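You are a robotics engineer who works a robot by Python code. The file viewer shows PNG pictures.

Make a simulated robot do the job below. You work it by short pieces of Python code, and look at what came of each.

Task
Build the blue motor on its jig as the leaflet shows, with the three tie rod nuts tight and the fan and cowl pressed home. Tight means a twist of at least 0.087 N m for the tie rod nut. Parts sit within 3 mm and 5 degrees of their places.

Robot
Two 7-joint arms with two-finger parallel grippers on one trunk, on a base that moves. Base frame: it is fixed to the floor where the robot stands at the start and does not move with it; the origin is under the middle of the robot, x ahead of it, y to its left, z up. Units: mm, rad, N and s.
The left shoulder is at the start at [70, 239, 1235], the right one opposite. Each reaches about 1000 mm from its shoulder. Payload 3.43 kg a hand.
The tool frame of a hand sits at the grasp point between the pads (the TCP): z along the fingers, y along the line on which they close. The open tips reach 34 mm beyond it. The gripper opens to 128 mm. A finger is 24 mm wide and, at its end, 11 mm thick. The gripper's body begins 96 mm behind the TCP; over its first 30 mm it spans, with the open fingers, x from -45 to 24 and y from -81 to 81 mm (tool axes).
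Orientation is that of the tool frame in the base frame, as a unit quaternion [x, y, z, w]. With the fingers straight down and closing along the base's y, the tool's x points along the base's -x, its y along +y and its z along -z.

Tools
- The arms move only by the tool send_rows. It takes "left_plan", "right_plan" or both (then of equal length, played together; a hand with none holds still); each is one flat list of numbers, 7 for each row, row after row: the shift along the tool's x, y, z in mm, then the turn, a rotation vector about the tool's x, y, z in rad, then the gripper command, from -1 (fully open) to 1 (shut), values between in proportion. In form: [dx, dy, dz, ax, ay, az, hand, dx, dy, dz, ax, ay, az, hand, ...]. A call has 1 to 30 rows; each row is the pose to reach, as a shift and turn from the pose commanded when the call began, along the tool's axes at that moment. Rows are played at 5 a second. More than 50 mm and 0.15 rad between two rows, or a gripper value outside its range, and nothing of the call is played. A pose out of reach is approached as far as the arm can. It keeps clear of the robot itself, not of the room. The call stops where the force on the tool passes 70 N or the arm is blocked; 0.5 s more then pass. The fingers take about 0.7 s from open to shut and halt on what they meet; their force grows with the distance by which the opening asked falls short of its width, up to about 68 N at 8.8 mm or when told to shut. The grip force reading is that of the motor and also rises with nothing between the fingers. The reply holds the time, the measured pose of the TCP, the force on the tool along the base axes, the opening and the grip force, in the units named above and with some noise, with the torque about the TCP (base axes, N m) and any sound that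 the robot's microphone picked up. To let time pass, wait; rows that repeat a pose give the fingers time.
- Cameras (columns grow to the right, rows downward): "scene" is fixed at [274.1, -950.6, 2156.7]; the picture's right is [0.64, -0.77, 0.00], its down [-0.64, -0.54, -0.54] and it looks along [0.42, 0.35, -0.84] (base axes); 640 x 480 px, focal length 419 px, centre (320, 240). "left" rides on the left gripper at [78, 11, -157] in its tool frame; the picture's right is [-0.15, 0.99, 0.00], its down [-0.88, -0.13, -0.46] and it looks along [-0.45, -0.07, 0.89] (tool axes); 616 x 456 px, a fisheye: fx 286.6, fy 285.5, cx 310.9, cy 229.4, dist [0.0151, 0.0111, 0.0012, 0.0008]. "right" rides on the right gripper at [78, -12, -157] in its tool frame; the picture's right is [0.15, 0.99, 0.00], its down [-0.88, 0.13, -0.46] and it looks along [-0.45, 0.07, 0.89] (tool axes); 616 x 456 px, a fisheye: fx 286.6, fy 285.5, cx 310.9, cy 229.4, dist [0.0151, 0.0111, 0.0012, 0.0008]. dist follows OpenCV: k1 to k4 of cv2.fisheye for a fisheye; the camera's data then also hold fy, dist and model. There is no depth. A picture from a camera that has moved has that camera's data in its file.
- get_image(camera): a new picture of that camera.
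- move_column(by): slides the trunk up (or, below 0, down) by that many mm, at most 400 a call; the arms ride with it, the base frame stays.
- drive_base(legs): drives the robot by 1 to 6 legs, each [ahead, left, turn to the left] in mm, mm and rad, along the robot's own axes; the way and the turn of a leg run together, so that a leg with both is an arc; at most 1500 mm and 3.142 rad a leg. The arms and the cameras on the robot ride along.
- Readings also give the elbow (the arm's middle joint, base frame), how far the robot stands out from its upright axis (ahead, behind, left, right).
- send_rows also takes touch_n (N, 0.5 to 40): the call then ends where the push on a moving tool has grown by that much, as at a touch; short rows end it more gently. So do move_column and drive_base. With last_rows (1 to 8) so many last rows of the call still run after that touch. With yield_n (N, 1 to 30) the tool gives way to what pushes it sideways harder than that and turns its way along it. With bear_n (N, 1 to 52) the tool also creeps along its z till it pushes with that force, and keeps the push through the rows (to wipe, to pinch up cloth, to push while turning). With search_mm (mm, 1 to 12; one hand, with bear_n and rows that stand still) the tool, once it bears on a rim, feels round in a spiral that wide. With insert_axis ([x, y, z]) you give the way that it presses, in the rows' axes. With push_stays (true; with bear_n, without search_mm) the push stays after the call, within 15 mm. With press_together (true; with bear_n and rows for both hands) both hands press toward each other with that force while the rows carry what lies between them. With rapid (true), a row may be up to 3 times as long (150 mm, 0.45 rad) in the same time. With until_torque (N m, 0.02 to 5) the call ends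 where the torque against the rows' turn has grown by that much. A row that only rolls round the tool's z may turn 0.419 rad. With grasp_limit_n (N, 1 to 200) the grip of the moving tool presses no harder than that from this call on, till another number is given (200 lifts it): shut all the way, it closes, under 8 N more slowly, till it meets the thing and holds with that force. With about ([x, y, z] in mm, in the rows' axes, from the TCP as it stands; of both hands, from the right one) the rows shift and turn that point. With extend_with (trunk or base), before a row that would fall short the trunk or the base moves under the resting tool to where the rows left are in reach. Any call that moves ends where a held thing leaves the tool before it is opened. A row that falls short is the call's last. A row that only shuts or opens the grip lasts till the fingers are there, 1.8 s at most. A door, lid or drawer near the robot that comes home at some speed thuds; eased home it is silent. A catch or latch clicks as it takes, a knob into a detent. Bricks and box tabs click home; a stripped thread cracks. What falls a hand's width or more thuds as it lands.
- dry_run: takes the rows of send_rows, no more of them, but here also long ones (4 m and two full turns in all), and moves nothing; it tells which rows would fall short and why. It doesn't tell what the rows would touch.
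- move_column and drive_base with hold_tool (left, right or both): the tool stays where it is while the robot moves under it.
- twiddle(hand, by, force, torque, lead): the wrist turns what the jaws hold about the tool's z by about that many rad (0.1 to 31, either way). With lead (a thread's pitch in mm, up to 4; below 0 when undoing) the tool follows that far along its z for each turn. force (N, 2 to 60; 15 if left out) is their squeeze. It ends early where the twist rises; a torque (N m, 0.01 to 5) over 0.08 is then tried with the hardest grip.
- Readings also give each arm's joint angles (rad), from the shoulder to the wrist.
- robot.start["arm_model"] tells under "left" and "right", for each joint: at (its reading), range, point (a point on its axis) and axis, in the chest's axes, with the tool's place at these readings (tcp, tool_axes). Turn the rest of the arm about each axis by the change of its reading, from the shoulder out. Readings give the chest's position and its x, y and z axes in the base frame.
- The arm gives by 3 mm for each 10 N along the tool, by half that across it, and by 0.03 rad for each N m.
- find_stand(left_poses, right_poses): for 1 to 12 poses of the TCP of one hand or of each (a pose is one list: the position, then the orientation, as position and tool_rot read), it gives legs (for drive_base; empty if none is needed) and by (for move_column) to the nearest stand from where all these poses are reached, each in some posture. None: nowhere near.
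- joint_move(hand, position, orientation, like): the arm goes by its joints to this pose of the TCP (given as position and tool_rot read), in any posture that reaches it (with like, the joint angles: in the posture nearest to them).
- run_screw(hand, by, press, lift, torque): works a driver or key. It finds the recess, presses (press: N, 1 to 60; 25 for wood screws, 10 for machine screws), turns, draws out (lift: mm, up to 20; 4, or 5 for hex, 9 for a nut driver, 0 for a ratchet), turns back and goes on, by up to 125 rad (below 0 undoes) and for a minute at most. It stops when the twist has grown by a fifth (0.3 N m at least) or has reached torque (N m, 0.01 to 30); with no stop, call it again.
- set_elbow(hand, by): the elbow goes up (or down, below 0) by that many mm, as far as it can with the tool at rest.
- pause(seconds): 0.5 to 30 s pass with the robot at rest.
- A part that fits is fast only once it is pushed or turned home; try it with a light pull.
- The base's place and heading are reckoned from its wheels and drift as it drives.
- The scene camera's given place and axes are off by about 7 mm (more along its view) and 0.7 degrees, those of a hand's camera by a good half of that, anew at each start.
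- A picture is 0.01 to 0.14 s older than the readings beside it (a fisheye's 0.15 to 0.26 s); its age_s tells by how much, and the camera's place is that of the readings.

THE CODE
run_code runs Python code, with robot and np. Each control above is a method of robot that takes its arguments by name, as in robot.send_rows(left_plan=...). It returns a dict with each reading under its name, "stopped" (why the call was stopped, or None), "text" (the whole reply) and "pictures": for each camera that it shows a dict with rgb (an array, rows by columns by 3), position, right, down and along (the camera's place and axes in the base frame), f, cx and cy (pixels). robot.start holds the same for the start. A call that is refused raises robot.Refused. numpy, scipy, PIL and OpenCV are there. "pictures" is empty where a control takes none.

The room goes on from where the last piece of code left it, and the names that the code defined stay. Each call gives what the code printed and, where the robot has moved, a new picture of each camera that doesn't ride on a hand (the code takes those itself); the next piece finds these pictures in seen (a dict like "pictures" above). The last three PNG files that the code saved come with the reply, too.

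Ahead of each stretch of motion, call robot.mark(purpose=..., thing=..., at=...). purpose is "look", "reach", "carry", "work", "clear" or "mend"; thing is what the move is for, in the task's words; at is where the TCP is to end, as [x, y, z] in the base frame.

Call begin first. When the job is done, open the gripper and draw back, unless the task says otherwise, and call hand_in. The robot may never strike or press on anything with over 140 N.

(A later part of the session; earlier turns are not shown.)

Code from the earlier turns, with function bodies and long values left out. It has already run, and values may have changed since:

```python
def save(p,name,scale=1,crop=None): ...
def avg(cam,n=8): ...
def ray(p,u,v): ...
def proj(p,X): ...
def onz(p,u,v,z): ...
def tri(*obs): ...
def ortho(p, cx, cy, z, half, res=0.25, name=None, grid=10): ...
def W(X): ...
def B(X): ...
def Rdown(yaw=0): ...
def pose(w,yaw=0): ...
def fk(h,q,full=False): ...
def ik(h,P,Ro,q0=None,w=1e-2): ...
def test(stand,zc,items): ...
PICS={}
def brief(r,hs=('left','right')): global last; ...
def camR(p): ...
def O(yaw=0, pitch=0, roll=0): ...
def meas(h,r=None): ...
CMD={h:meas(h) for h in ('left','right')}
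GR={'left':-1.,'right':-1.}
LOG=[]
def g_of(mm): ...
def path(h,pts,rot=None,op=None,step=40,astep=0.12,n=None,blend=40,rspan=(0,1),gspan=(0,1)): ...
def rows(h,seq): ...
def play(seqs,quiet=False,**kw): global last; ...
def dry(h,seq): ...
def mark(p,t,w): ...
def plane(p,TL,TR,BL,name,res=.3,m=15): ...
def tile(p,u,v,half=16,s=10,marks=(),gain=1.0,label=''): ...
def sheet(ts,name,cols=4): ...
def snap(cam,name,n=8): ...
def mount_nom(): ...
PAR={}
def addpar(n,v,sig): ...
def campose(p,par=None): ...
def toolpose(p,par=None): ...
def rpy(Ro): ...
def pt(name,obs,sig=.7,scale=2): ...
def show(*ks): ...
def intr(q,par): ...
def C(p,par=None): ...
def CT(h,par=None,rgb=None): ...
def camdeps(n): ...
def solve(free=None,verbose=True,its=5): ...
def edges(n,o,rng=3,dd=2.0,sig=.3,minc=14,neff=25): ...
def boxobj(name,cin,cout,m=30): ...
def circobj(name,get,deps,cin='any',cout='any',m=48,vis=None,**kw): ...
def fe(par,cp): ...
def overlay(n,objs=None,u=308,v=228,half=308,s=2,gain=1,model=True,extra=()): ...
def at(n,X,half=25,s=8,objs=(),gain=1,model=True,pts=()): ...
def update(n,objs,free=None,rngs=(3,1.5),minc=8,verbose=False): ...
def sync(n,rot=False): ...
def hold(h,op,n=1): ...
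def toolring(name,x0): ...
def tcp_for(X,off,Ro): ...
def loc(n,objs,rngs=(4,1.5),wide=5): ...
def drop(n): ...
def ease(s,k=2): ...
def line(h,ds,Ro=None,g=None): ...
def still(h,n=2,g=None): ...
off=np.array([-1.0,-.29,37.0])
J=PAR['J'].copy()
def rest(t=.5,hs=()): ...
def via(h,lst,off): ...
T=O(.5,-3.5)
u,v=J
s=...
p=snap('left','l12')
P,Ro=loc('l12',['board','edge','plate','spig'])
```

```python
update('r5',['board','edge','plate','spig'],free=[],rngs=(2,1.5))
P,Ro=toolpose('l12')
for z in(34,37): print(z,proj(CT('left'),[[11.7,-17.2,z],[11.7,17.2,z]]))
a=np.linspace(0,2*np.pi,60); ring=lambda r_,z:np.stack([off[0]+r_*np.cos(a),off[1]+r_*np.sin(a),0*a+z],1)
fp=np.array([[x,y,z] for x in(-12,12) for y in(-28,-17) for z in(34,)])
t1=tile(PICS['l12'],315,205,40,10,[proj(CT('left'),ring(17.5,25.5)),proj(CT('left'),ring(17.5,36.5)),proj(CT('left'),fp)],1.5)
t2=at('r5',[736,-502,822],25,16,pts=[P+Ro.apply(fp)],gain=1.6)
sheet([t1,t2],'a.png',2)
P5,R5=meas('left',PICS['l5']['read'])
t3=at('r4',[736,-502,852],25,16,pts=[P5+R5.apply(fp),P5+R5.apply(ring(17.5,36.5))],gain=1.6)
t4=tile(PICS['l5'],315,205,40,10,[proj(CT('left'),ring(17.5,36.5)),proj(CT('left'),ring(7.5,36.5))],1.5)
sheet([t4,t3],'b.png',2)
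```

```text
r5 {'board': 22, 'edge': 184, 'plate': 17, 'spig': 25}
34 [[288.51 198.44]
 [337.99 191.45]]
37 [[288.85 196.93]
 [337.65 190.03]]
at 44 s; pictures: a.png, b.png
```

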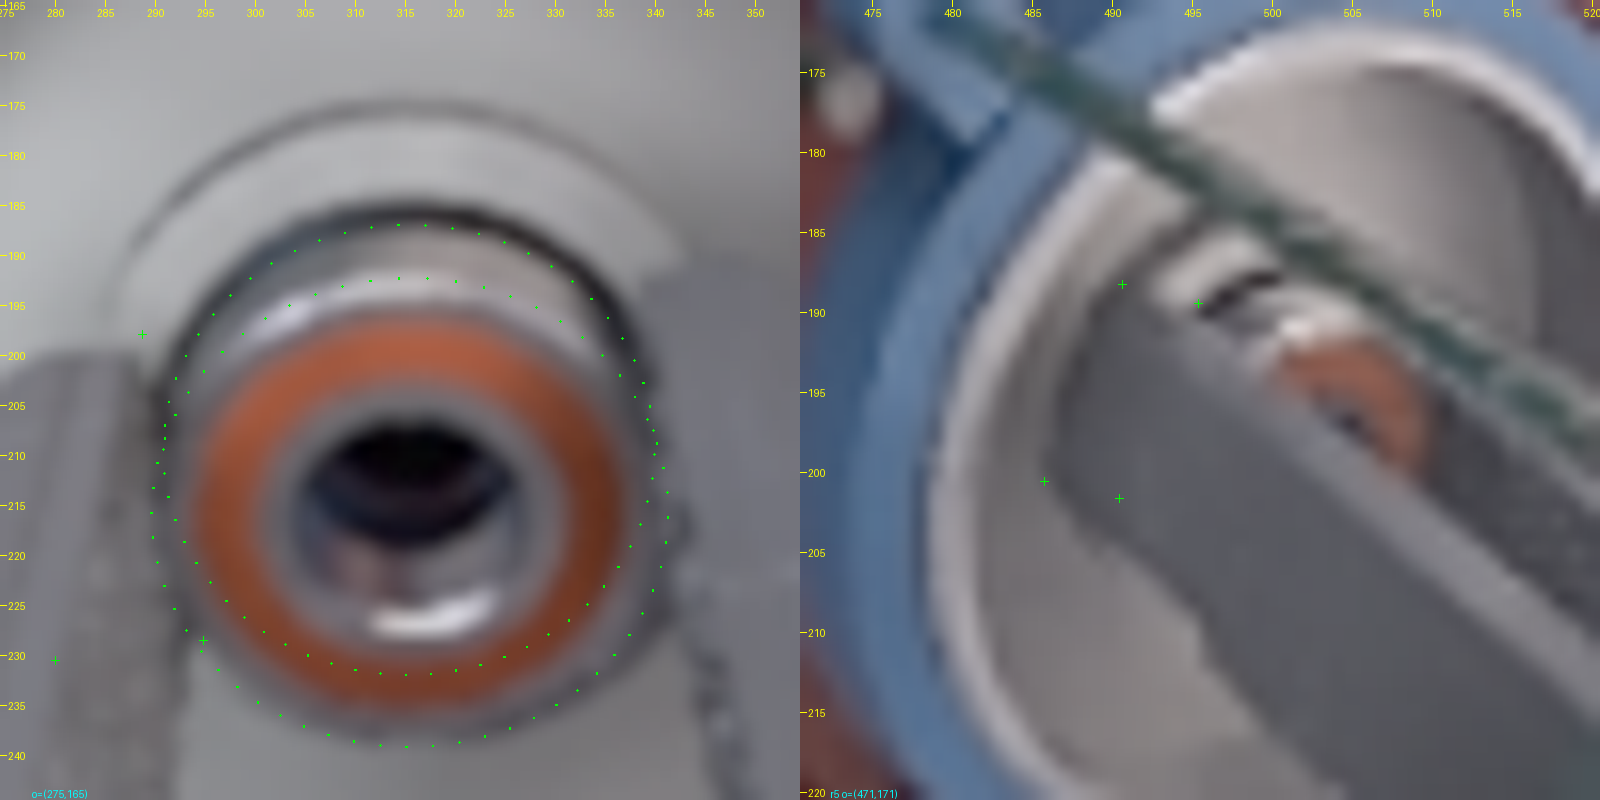

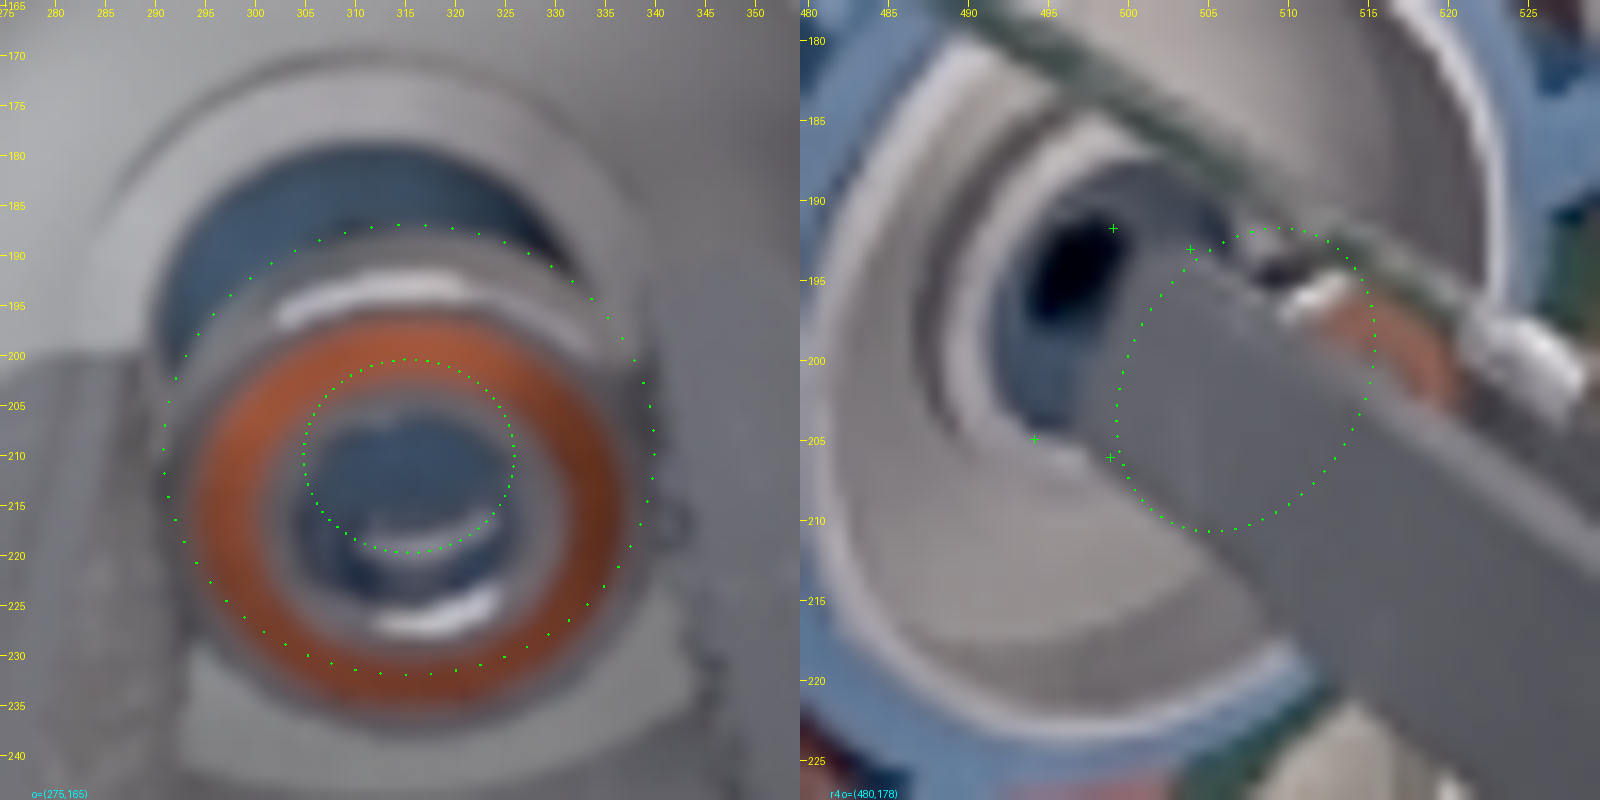

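```python
def rep(h,off):
    P,Ro=meas(h); r=last; print('pt',P+Ro.apply(off),'cmd',CMD[h][0]+CMD[h][1].apply(off),'rpy',rpy(Ro),'F',W(r.get(h+'_mean force',r[h+'_wrist_force'])),'T',W(r[h+'_ft_torque']),'open',r[h+'_opening'],r['stopped'] or '',[l for l in r['text'].split('\n') if 'sound' in l or 'heard' in l or 'click' in l])
s=via('left',[([u+.2,v+.4,817],T),([u-.8,v+.8,817],T),([u-1.3,v+.9,817],T),([u-1.3,v+.9,817],T),([u-1.3,v+.9,817],T)],off)
r=play({'left':s},quiet=True); rep('left',off)
```

```text
pt [ 737.23 -493.14  819.5 ] cmd [ 734.7  -491.57  817.  ] rpy [0.02 2.87 0.36] F [ 2.45 -2.49  7.3 ] T [-0.06 -0.18 -0.05] open 34.0  []
at 45 s; pictures: scene
```

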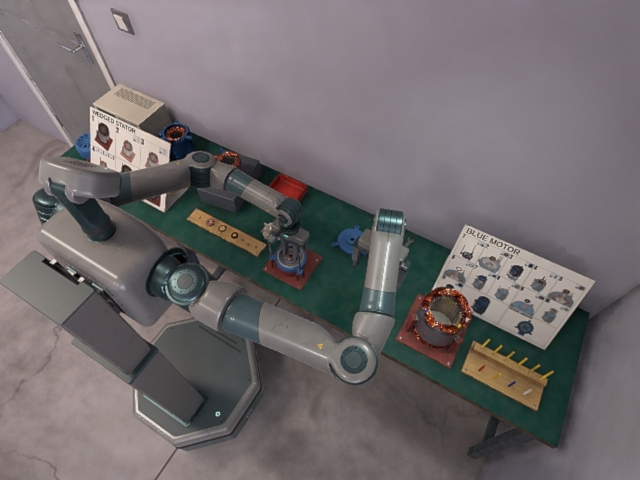

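```python
s=via('left',[([u-.6,v,819.5],O(.5,-2.5)),([u-.2,v,820.2],O(.5,-1)),([u,v,820.],O(.5,0)),([u,v,819.8],O(.5,0))],off)
r=play({'left':s},quiet=True); rest(.6); rep('left',off)
p=snap('left','l13'); P,Ro=loc('l13',['board','edge','plate','spig']); print('bearing bottom',P+Ro.apply(off),J)
tile(PICS['l13'],315,205,40,12,[],1.5).save('a.png')
```

```text
t 46.9 stopped: None
pt [ 736.91 -492.18  818.8 ] cmd [ 736.   -492.47  819.8 ] rpy [ 0.11 -0.01  0.59] F [ 0.12 -0.04 -0.68] T [-0.01 -0.01  0.03] open 34.0  []
l13 {'board': 20, 'edge': 96, 'plate': 43, 'spig': 34}
l13 by picture [ 736.03 -492.29  856.23] [ 0.01 -0.03  0.42] age 0.249
bearing bottom [ 737.05 -492.57  819.23] [ 736.   -492.47]
at 47 s; pictures: scene, a.png
```

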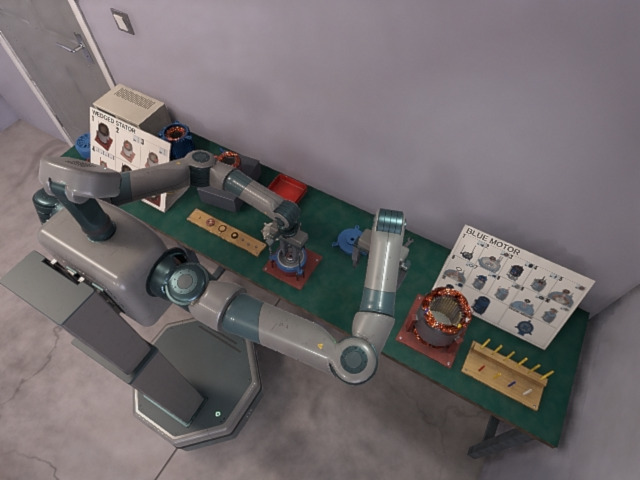

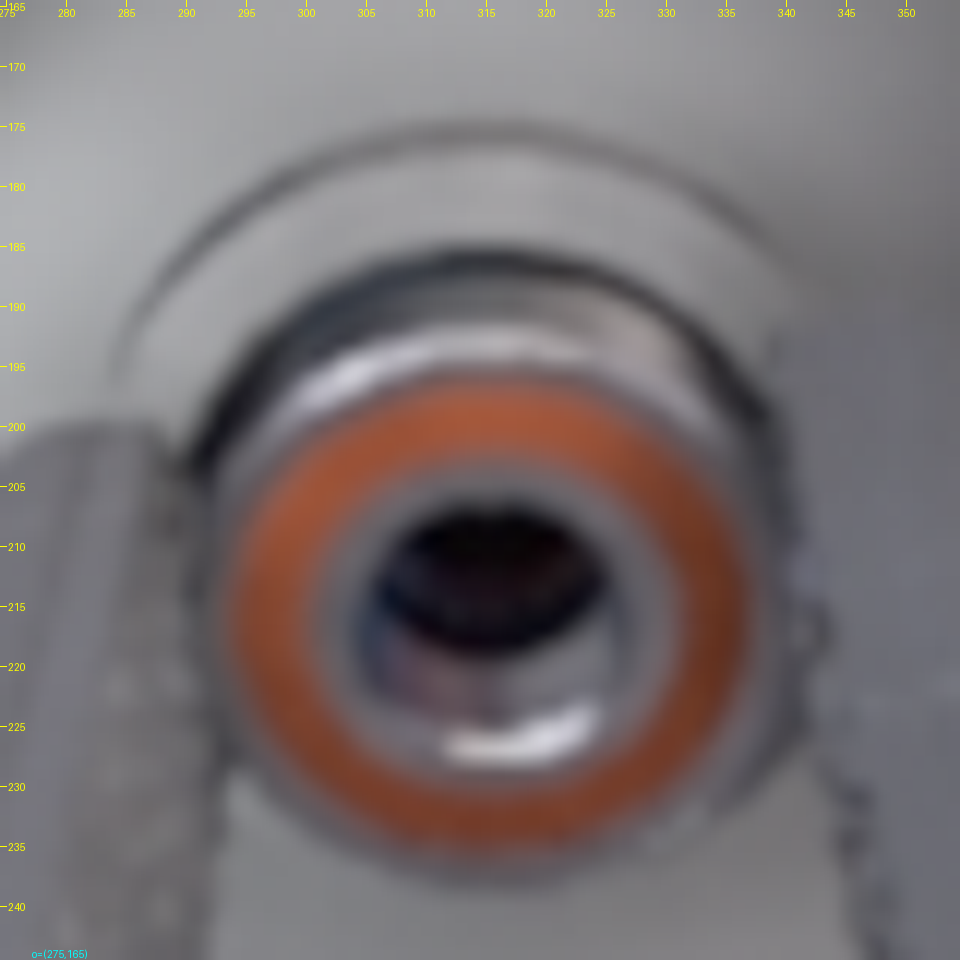

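```python
r=play({'left':line('left',[[-1.0,.05,.15]])},quiet=True); rest(.6); rep('left',off)
p=snap('left','l14'); P,Ro=loc('l14',['board','edge','plate','spig']); print('bearing bottom',P+Ro.apply(off),J)
tile(PICS['l14'],315,205,40,12,[],1.5).save('a.png')
```

```text
t 48.2 stopped: None
pt [ 735.48 -489.81  819.2 ] cmd [ 735.   -492.42  819.95] rpy [ 0.11 -0.01  0.59] F [-0.04  0.43 -0.6 ] T [-0.01  0.    0.  ] open 34.0  []
l14 {'board': 20, 'edge': 99, 'plate': 43, 'spig': 33}
l14 by picture [ 734.6  -491.03  856.05] [0.01 0.05 0.44] age 0.23
bearing bottom [ 735.57 -491.31  819.05] [ 736.   -492.47]
at 48 s; pictures: scene, a.png
```

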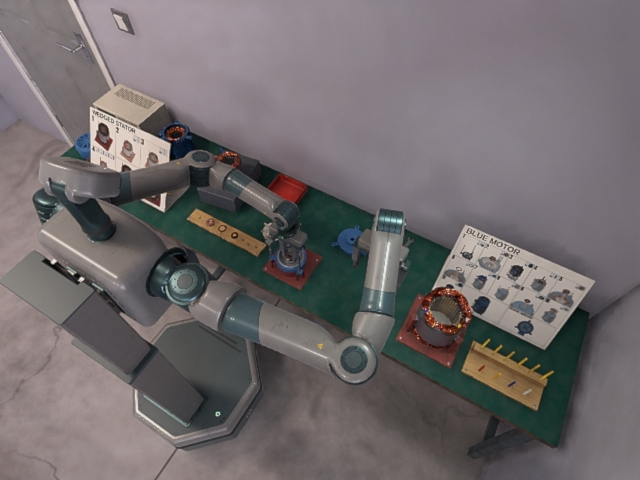

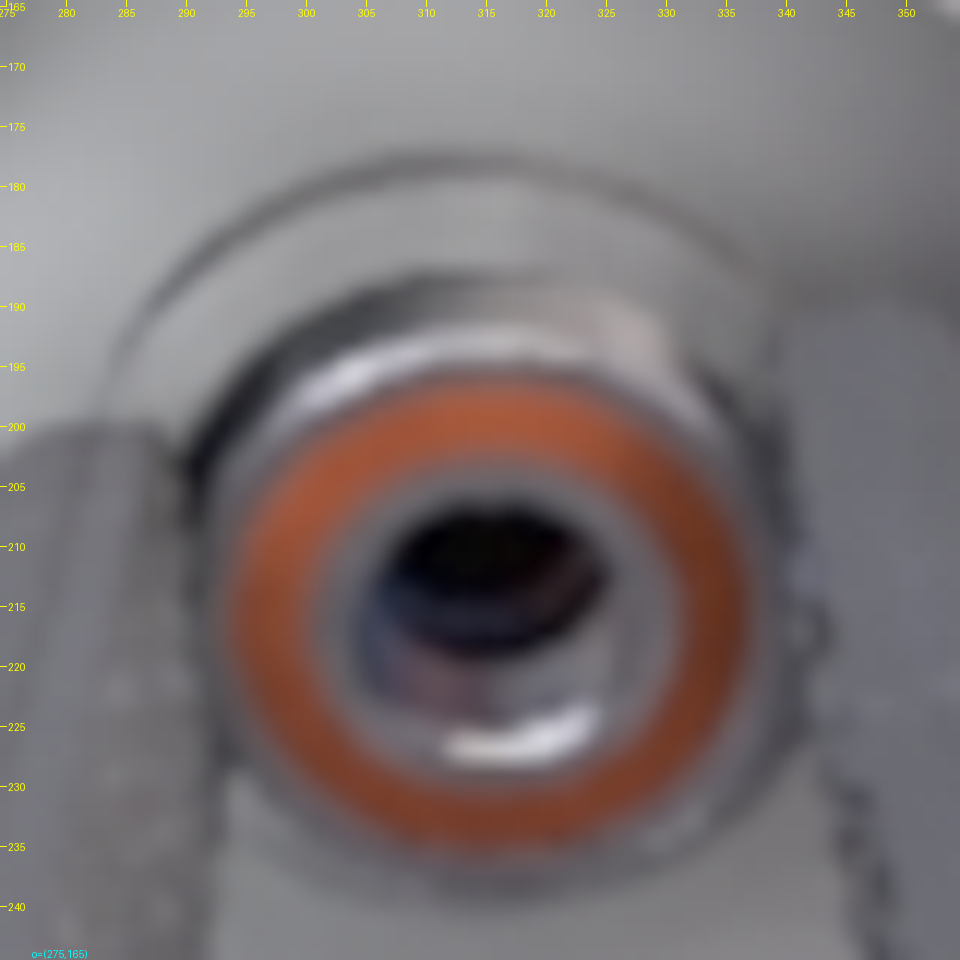

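```python
mark('mend','the first bearing',[742,-492.5,862])
s=line('left',[[3.5,-.3,.8],[7,-.5,.3],[7.5,-.5,-.2]])
s+=[(s[-1][0],s[-1][1],g_of(42))]
r=play({'left':s},quiet=True); rep('left',off)
s=line('left',[[0,0,3],[0,0,5.3],[0,0,5.5]])
r=play({'left':s},quiet=True); rep('left',off)
p=snap('left','l15'); P,Ro=loc('l15',['board','edge','plate','spig']); toolring('hb1d',[-1,0,31]); update('l15',['hb1d','hb1di'],free=['hb1d']); show('hb1d'); print(P+Ro.apply(PAR['hb1d']))
tile(PICS['l15'],315,205,40,12,[],1.5).save('a.png')
```

```text
pt [ 742.55 -492.54  819.7 ] cmd [ 742.5  -492.92  819.75] rpy [0.12 0.1  0.59] F [0.03 0.2  0.7 ] T [-0.01  0.01  0.  ] open 42.1  []
pt [ 742.88 -491.78  825.6 ] cmd [ 742.5  -492.92  825.25] rpy [0.12 0.1  0.59] F [-0.44  0.99  0.2 ] T [-0.01 -0.01 -0.03] open 42.1  []
l15 {'board': 18, 'edge': 96, 'plate': 60, 'spig': 38}
l15 by picture [ 741.95 -492.3   860.78] [0.13 0.07 0.42] age 0.225
l15 {'hb1d': 12, 'hb1di': 4}
hb1d [-5.4  -0.4  40.02] +- [0.67 0.18 1.88]
[ 747.3  -492.57  820.75]
at 50 s; pictures: scene, a.png
```

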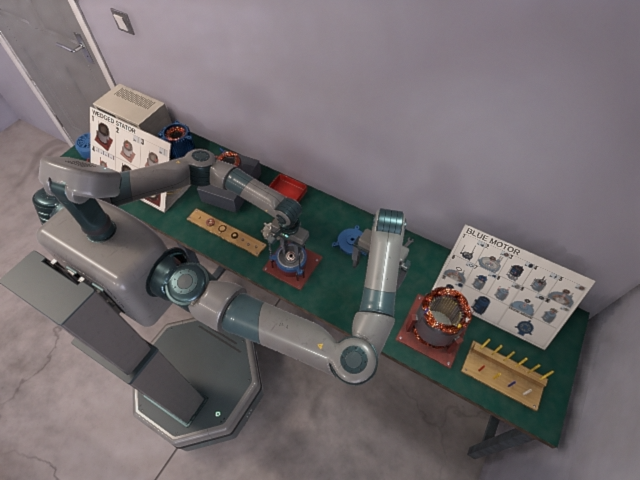

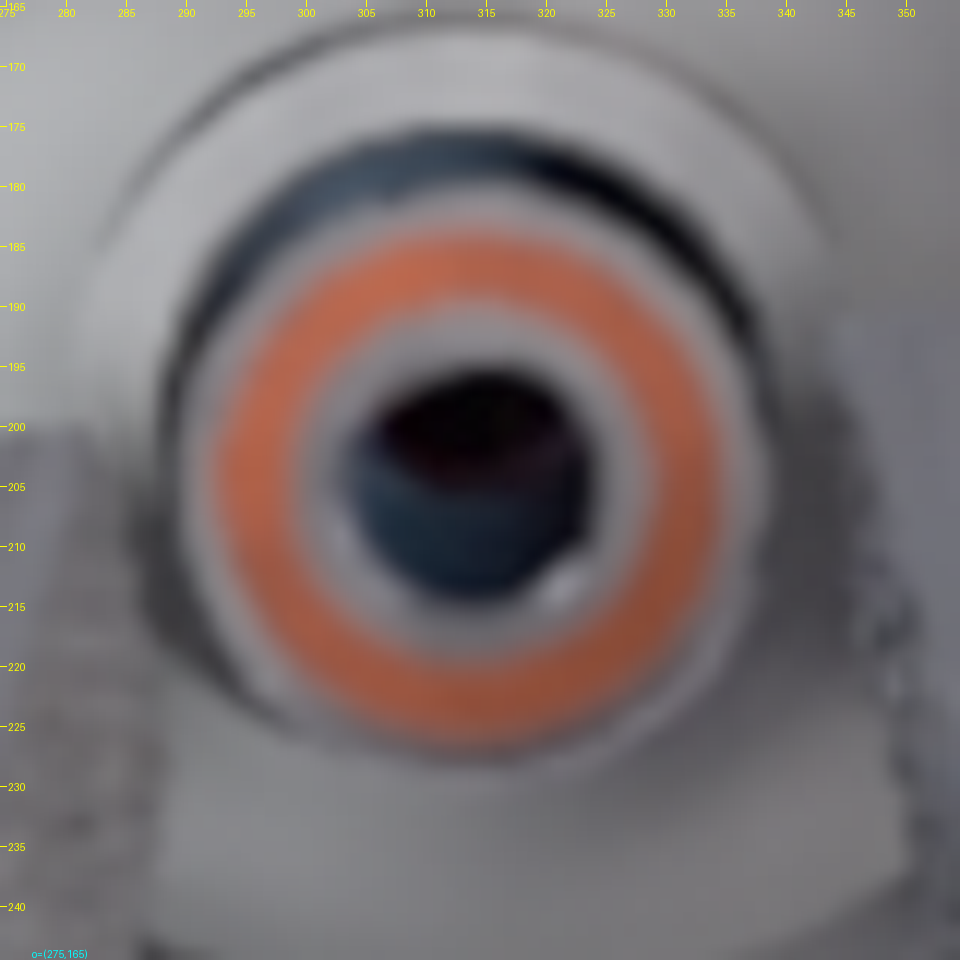

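```python
drop('l15'); rest(.5)
p=snap('left','l15'); P,Ro=loc('l15',['board','edge','plate','spig']); snap('right','r6',12); update('r6',['board','edge','plate','spig'],free=[],rngs=(2,1.5))
X=onz(C('l15'),313.3,204.8,826)
addpar('bt',[*X,0,-.3],[10,10,10,.5,.5])
circobj('bt',lambda P:[*P['bt'][:3],14.6,*P['bt'][3:]],['bt'],w=[-1,1,.2],dd=1.5); circobj('bti',lambda P:[*P['bt'][:3],10.1,*P['bt'][3:]],['bt'],w=[1,-1,-.2],dd=1.5)
update('l15',['bt','bti'],free=['bt'],rngs=(4,2,1.5)); show('bt'); print(np.degrees(PAR['bt'][3:]))
sheet([overlay('l15',['bt','pocket'],315,205,40,10,gain=1.5),at('r6',[736,-492,822],25,16,['pocket','bt'],gain=1.4)],'a.png',2)
```

```text
t 50.6 stopped: None
l15 {'board': 20, 'edge': 99, 'plate': 56, 'spig': 37}
l15 by picture [ 742.41 -492.36  862.19] [0.11 0.09 0.42] age 0.234
r6 {'board': 24, 'edge': 184, 'plate': 15, 'spig': 24}
l15 {'bt': 48, 'bti': 48}
bt [ 736.55 -492.81  829.77    0.02   -0.34] +- [0.3  0.09 0.76 0.09 0.09]
[  1.04 -19.74]
at 51 s; pictures: scene, a.png
```

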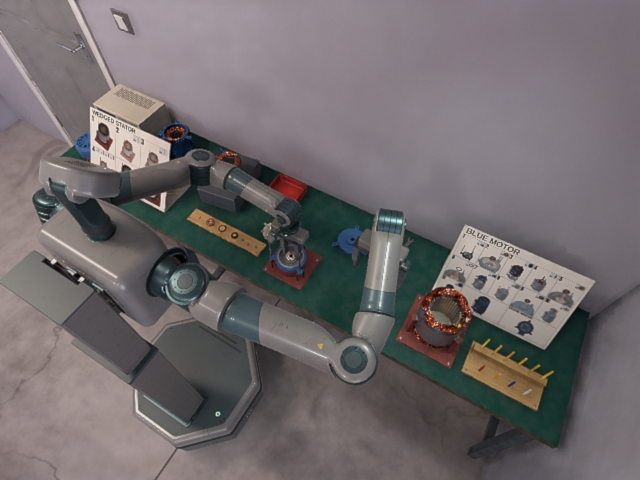

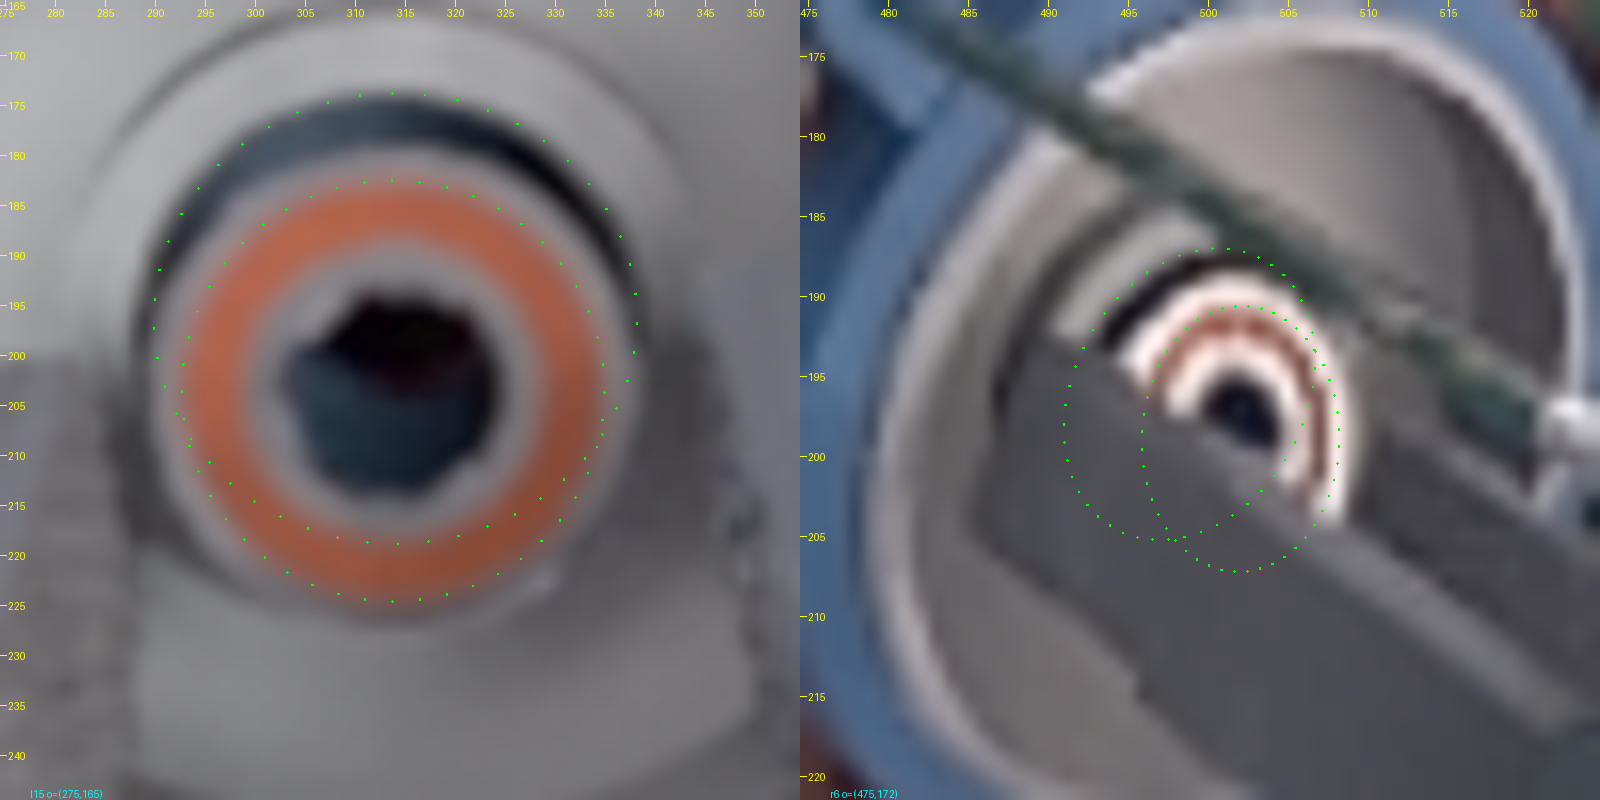

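```python
sync('l15')
mark('mend','the first bearing',[738,-492.5,860])
P0=CMD['left'][0]; T0=O(.5)
s=[(np.array([743,v,871.]),T0,GR['left']),(np.array([744,v,878.]),T0,GR['left']),(np.array([744,v,878.]),T0,1.0)]
r=play({'left':s},quiet=True)
tip=np.array([0,0,37.5]); rep('left',tip)
r=play({'left':still('left',8)},quiet=True,bear_n=4); rep('left',tip); print(r['text'].split('\n')[-1])
snap('left','t'); snap('right','t2')
sheet([tile(PICS['t'],315,205,40,10,gain=1.5),at('t2',[736,-492,822],25,16,gain=1.4)],'a.png',2)
```

```text
sync l15 [ 742.41 -492.36  862.19] [0.11 0.09 0.42] shift [ 0.91  0.27 -0.06] vs read [ 0.37 -0.76 -0.61]
pt [ 743.74 -494.49  840.1 ] cmd [ 744.   -492.47  840.5 ] rpy [ 0.33 -0.14  0.36] F [-0.33  0.46  0.  ] T [ 0.03 -0.01  0.  ] open 0.0  []
pt [ 743.55 -493.35  829.7 ] cmd [ 743.54 -493.58  829.7 ] rpy [ 0.34 -0.03  0.47] F [-0.13 -0.05  0.01] T [0.01 0.04 0.01] open 0.0  []
chest axes: [[0.9847, 0.1742, -0.0032], [-0.1742, 0.9847, 0.0031], [0.0037, -0.0025, 1.0]]
at 55 s; pictures: scene, a.png
```

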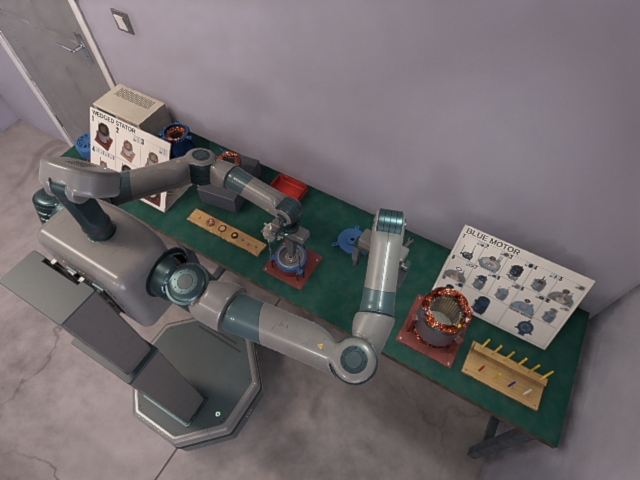

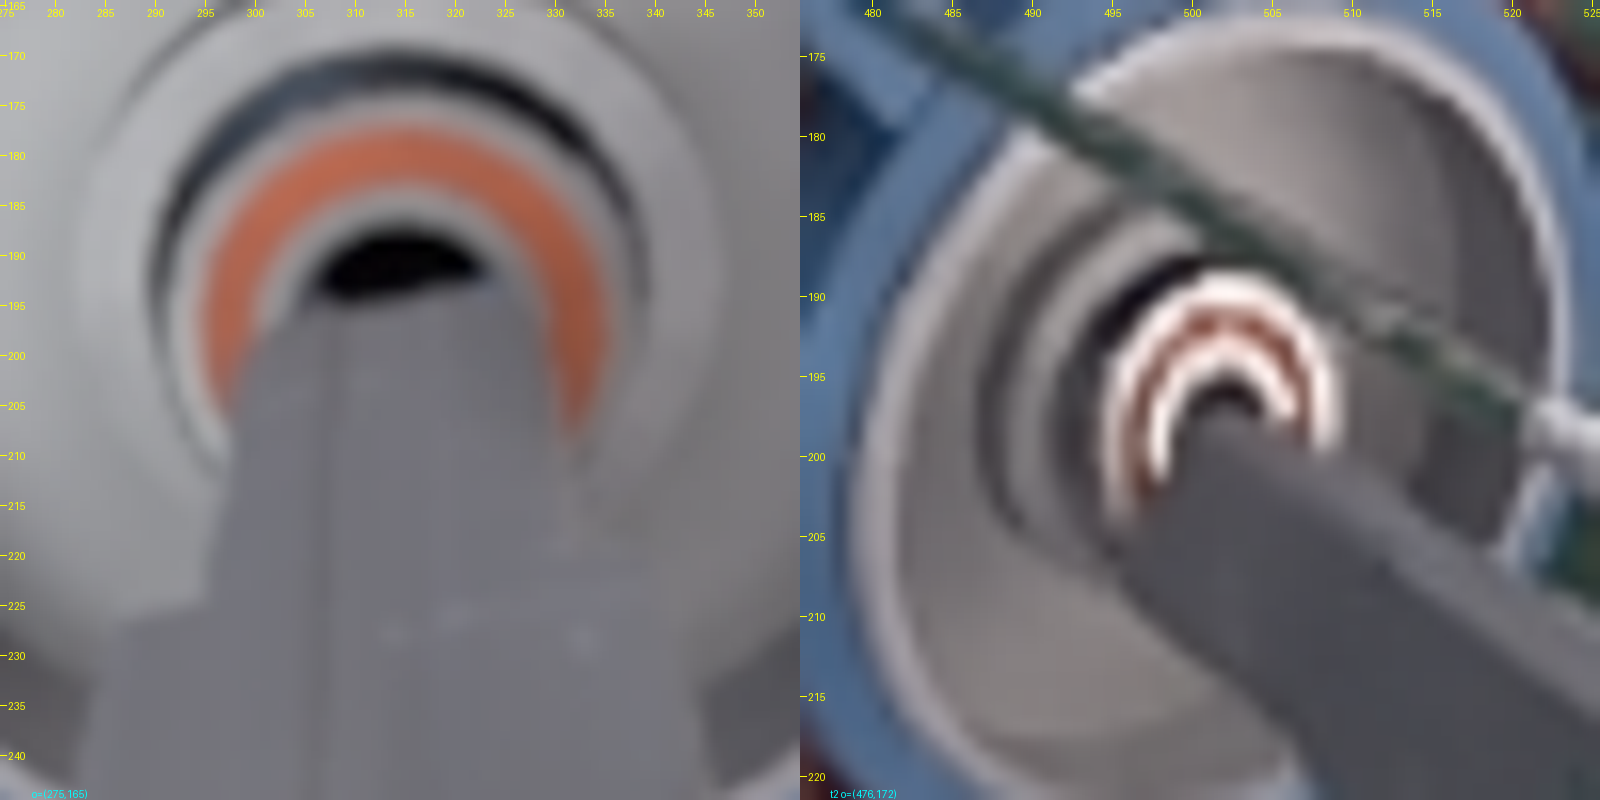

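```python
s=line('left',[[-x,.5*x/5,0] for x in(0,0,0,.3,.8,1.4,2,2.6,3.2,3.8,4.4,5,5,5)])
r=play({'left':s},quiet=True,bear_n=4); rep('left',tip)
snap('left','t'); snap('right','t2')
sheet([tile(PICS['t'],315,205,40,10,gain=1.5),at('t2',[736,-492,822],25,16,gain=1.4)],'a.png',2)
```

```text
pt [ 738.93 -493.57  825.4 ] cmd [ 738.83 -493.79  825.4 ] rpy [ 0.33 -0.14  0.36] F [ 1.78 -0.11  1.8 ] T [-0.01  0.01  0.01] open 0.0  []
at 59 s; pictures: scene, a.png
```

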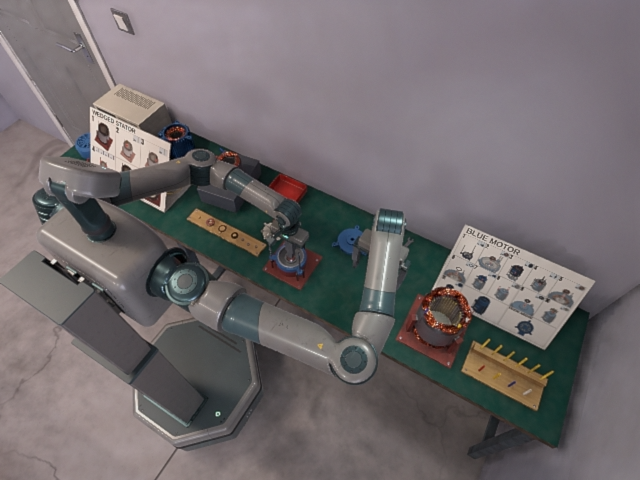

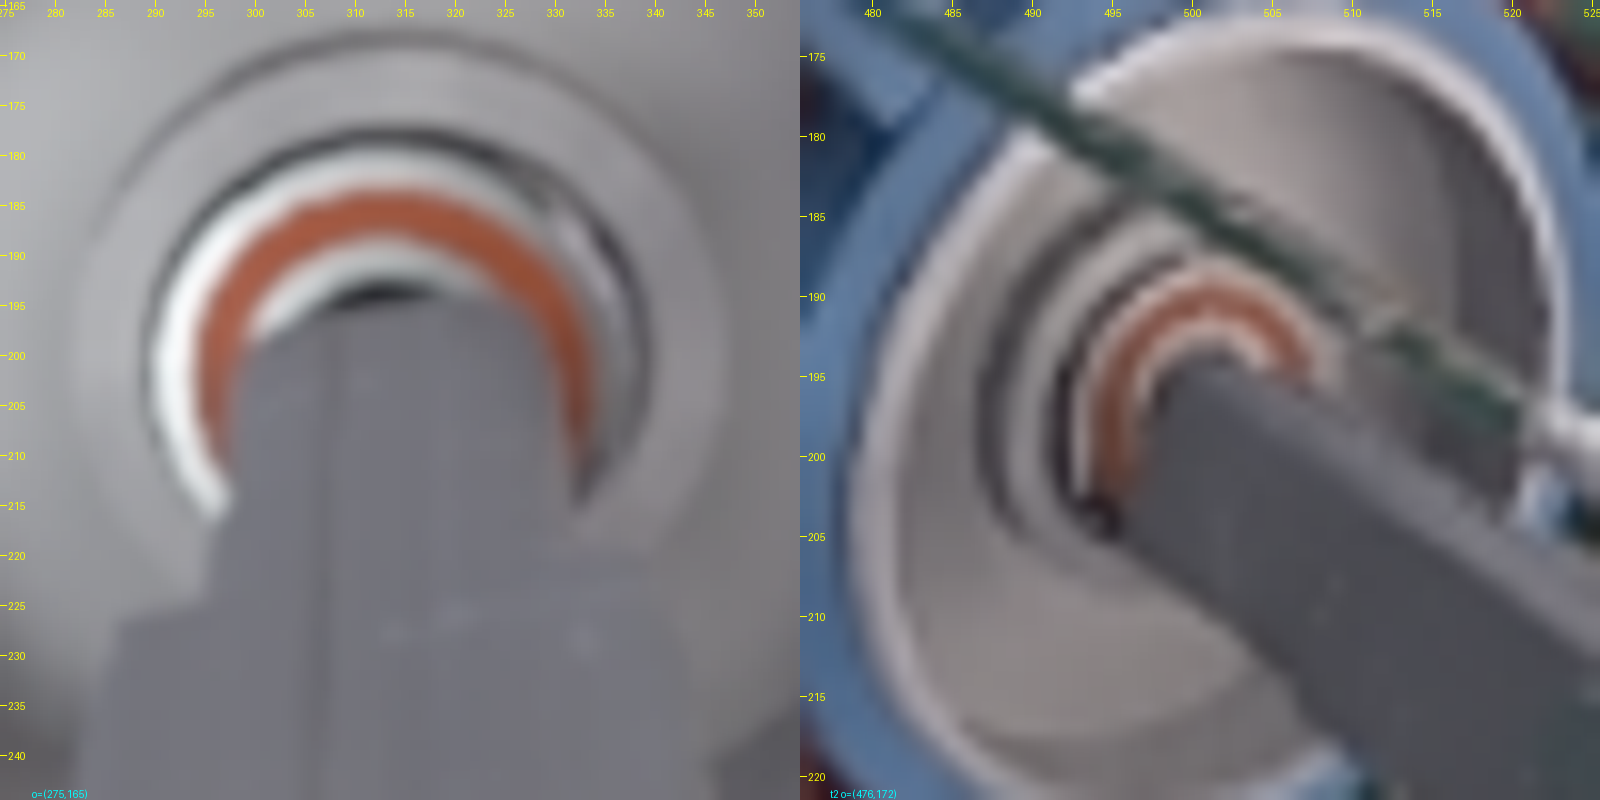

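```python
mark('work','the first bearing',[737,-492,857])
s=line('left',[[-1.5*x,1.5*x,0] for x in(.2,.4,.6,.8,1,1,1,1,1,1)])
r=play({'left':s},quiet=True,bear_n=8); rep('left',tip)
snap('left','t'); snap('right','t2')
sheet([tile(PICS['t'],315,205,40,10,gain=1.5),at('t2',[736,-492,822],25,16,gain=1.4)],'a.png',2)
```

```text
pt [ 738.94 -492.88  821.3 ] cmd [ 738.79 -492.87  821.3 ] rpy [-0.02 -0.23  0.47] F [ 3.58 -1.56  7.81] T [-0.11 -0.03  0.05] open 0.0  []
at 61 s; pictures: scene, a.png
```

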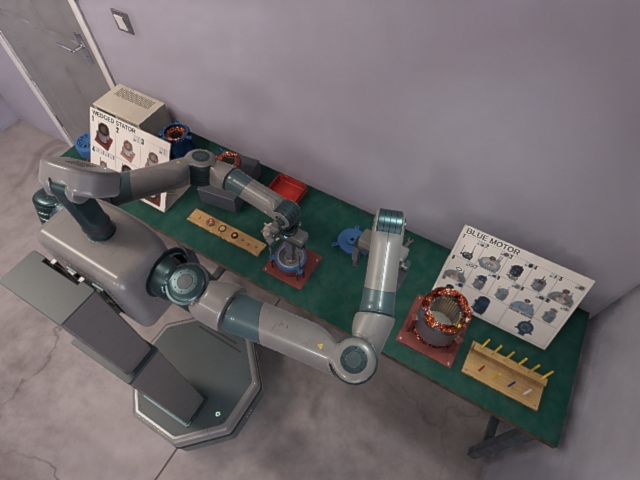

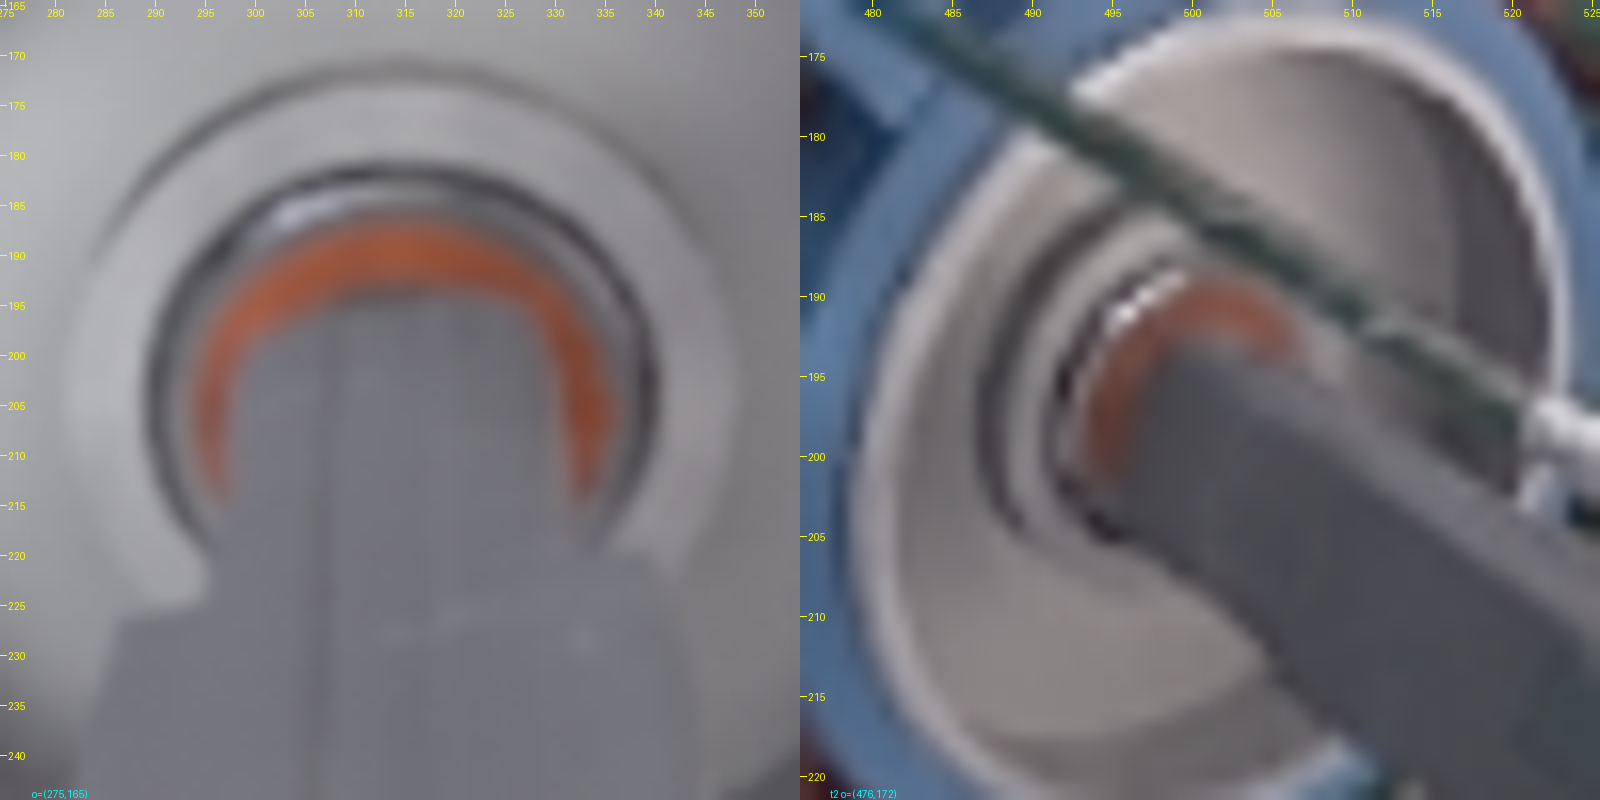

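```python
addpar('floor',[810,8.5],[10,3]); circobj('floor',lambda P:[*P['J'],*P['floor']],['J','floor'],'any','dblue',w=[1,1,1],dd=1.5,m=32,vis='near')
for rng in(2,1.2):
    for n in('r1','r3','l1','l0','l2'): print(edges(n,'floor',rng),end=' ')
    solve(free=['floor'])
show('floor','pocket')
sheet([at(n,[736,-492,812],14,14,['floor','pocket'],1.4) for n in('r1','r3','l1','l2')],'a.png')
r=play({'left':line('left',[[.3,0,0],[.6,-.2,0],[1,-.4,0],[1,-.4,0],[1,-.4,0],[1,-.4,0]])},quiet=True,bear_n=25); rep('left',tip)
```

```text
1 4 1 3 0 rms {}
1 5 3 3 0 rms {}
floor [810.    8.5] +- [10.  3.]
pocket [818.17  17.54] +- [0.95 0.05]
pt [ 738.89 -492.89  821.3 ] cmd [ 738.89 -492.89  821.3 ] rpy [0.   0.   0.47] F [ 0.49  2.03 25.41] T [0.01 0.1  0.07] open 0.0  []
at 62 s; pictures: scene, a.png
```

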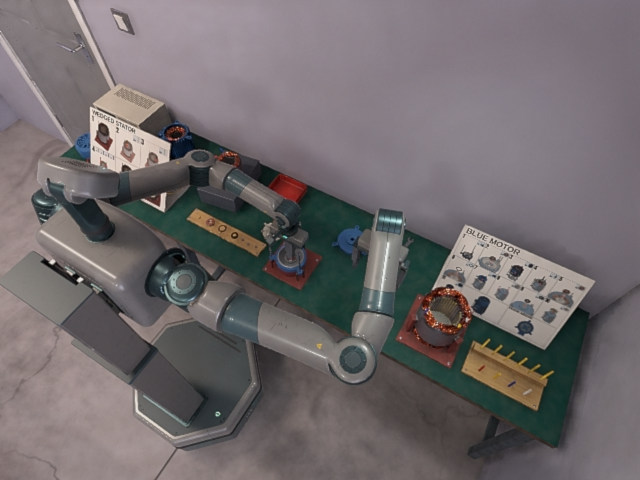

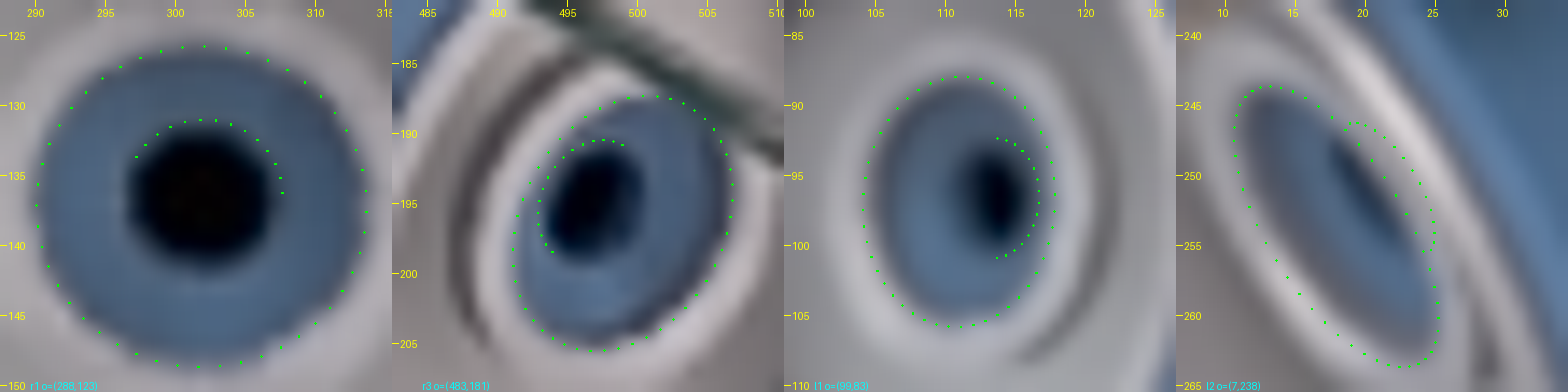

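```python
sc2=avg('scene',16); sc2.update(cam='scene',name='sc2',stand=0); PICS['sc2']=sc2
sheet([tile(PICS['l1'],520,168,50,8,gain=1.4),tile(PICS['r1'],570,298,40,10,gain=1.4)],'a.png',2)
sheet([tile(PICS['sc2'],178,140,33,12,gain=1.4),tile(PICS['sc2'],140,140,100,4,gain=1.2)],'b.png',2)
for n,ob in dict(top=[('l1',531.5,171),('r1',579,307),('sc',175.5,132.3)],lug=[('l1',501.5,177.5),('sc',188.5,137.3)],wedgeTR=[('l1',512,83),('l0',421,281),('sc',170.3,142.8)],tester=[('l1',592,139),('sc',143,121)],stat=[('l1',356,166),('sc',228,160.5),('r3',600,316)]).items():
    print(n,tri(*[(C(k),a_,b_) for k,a_,b_ in ob]))
print('wall',onz(C('l1'),300,229,756),onz(C('l1'),450,208,756))
```

```text
top (array([978.42, 267.04, 874.05]), array([5.6 , 4.99, 6.5 ]))
lug (array([998.2 , 213.05, 853.58]), array([3.29, 3.29]))
wedgeTR (array([ 826.52,  102.71, 1018.1 ]), array([3.7 , 1.58, 4.88]))
tester (array([902.07, 335.28, 960.42]), array([0.1, 0.1]))
stat (array([931.55, -72.92, 922.36]), array([0.93, 2.4 , 2.02]))
wall [1099.06 -185.02  756.  ] [1094.45  154.07  756.  ]
at 62 s; pictures: a.png, b.png
```

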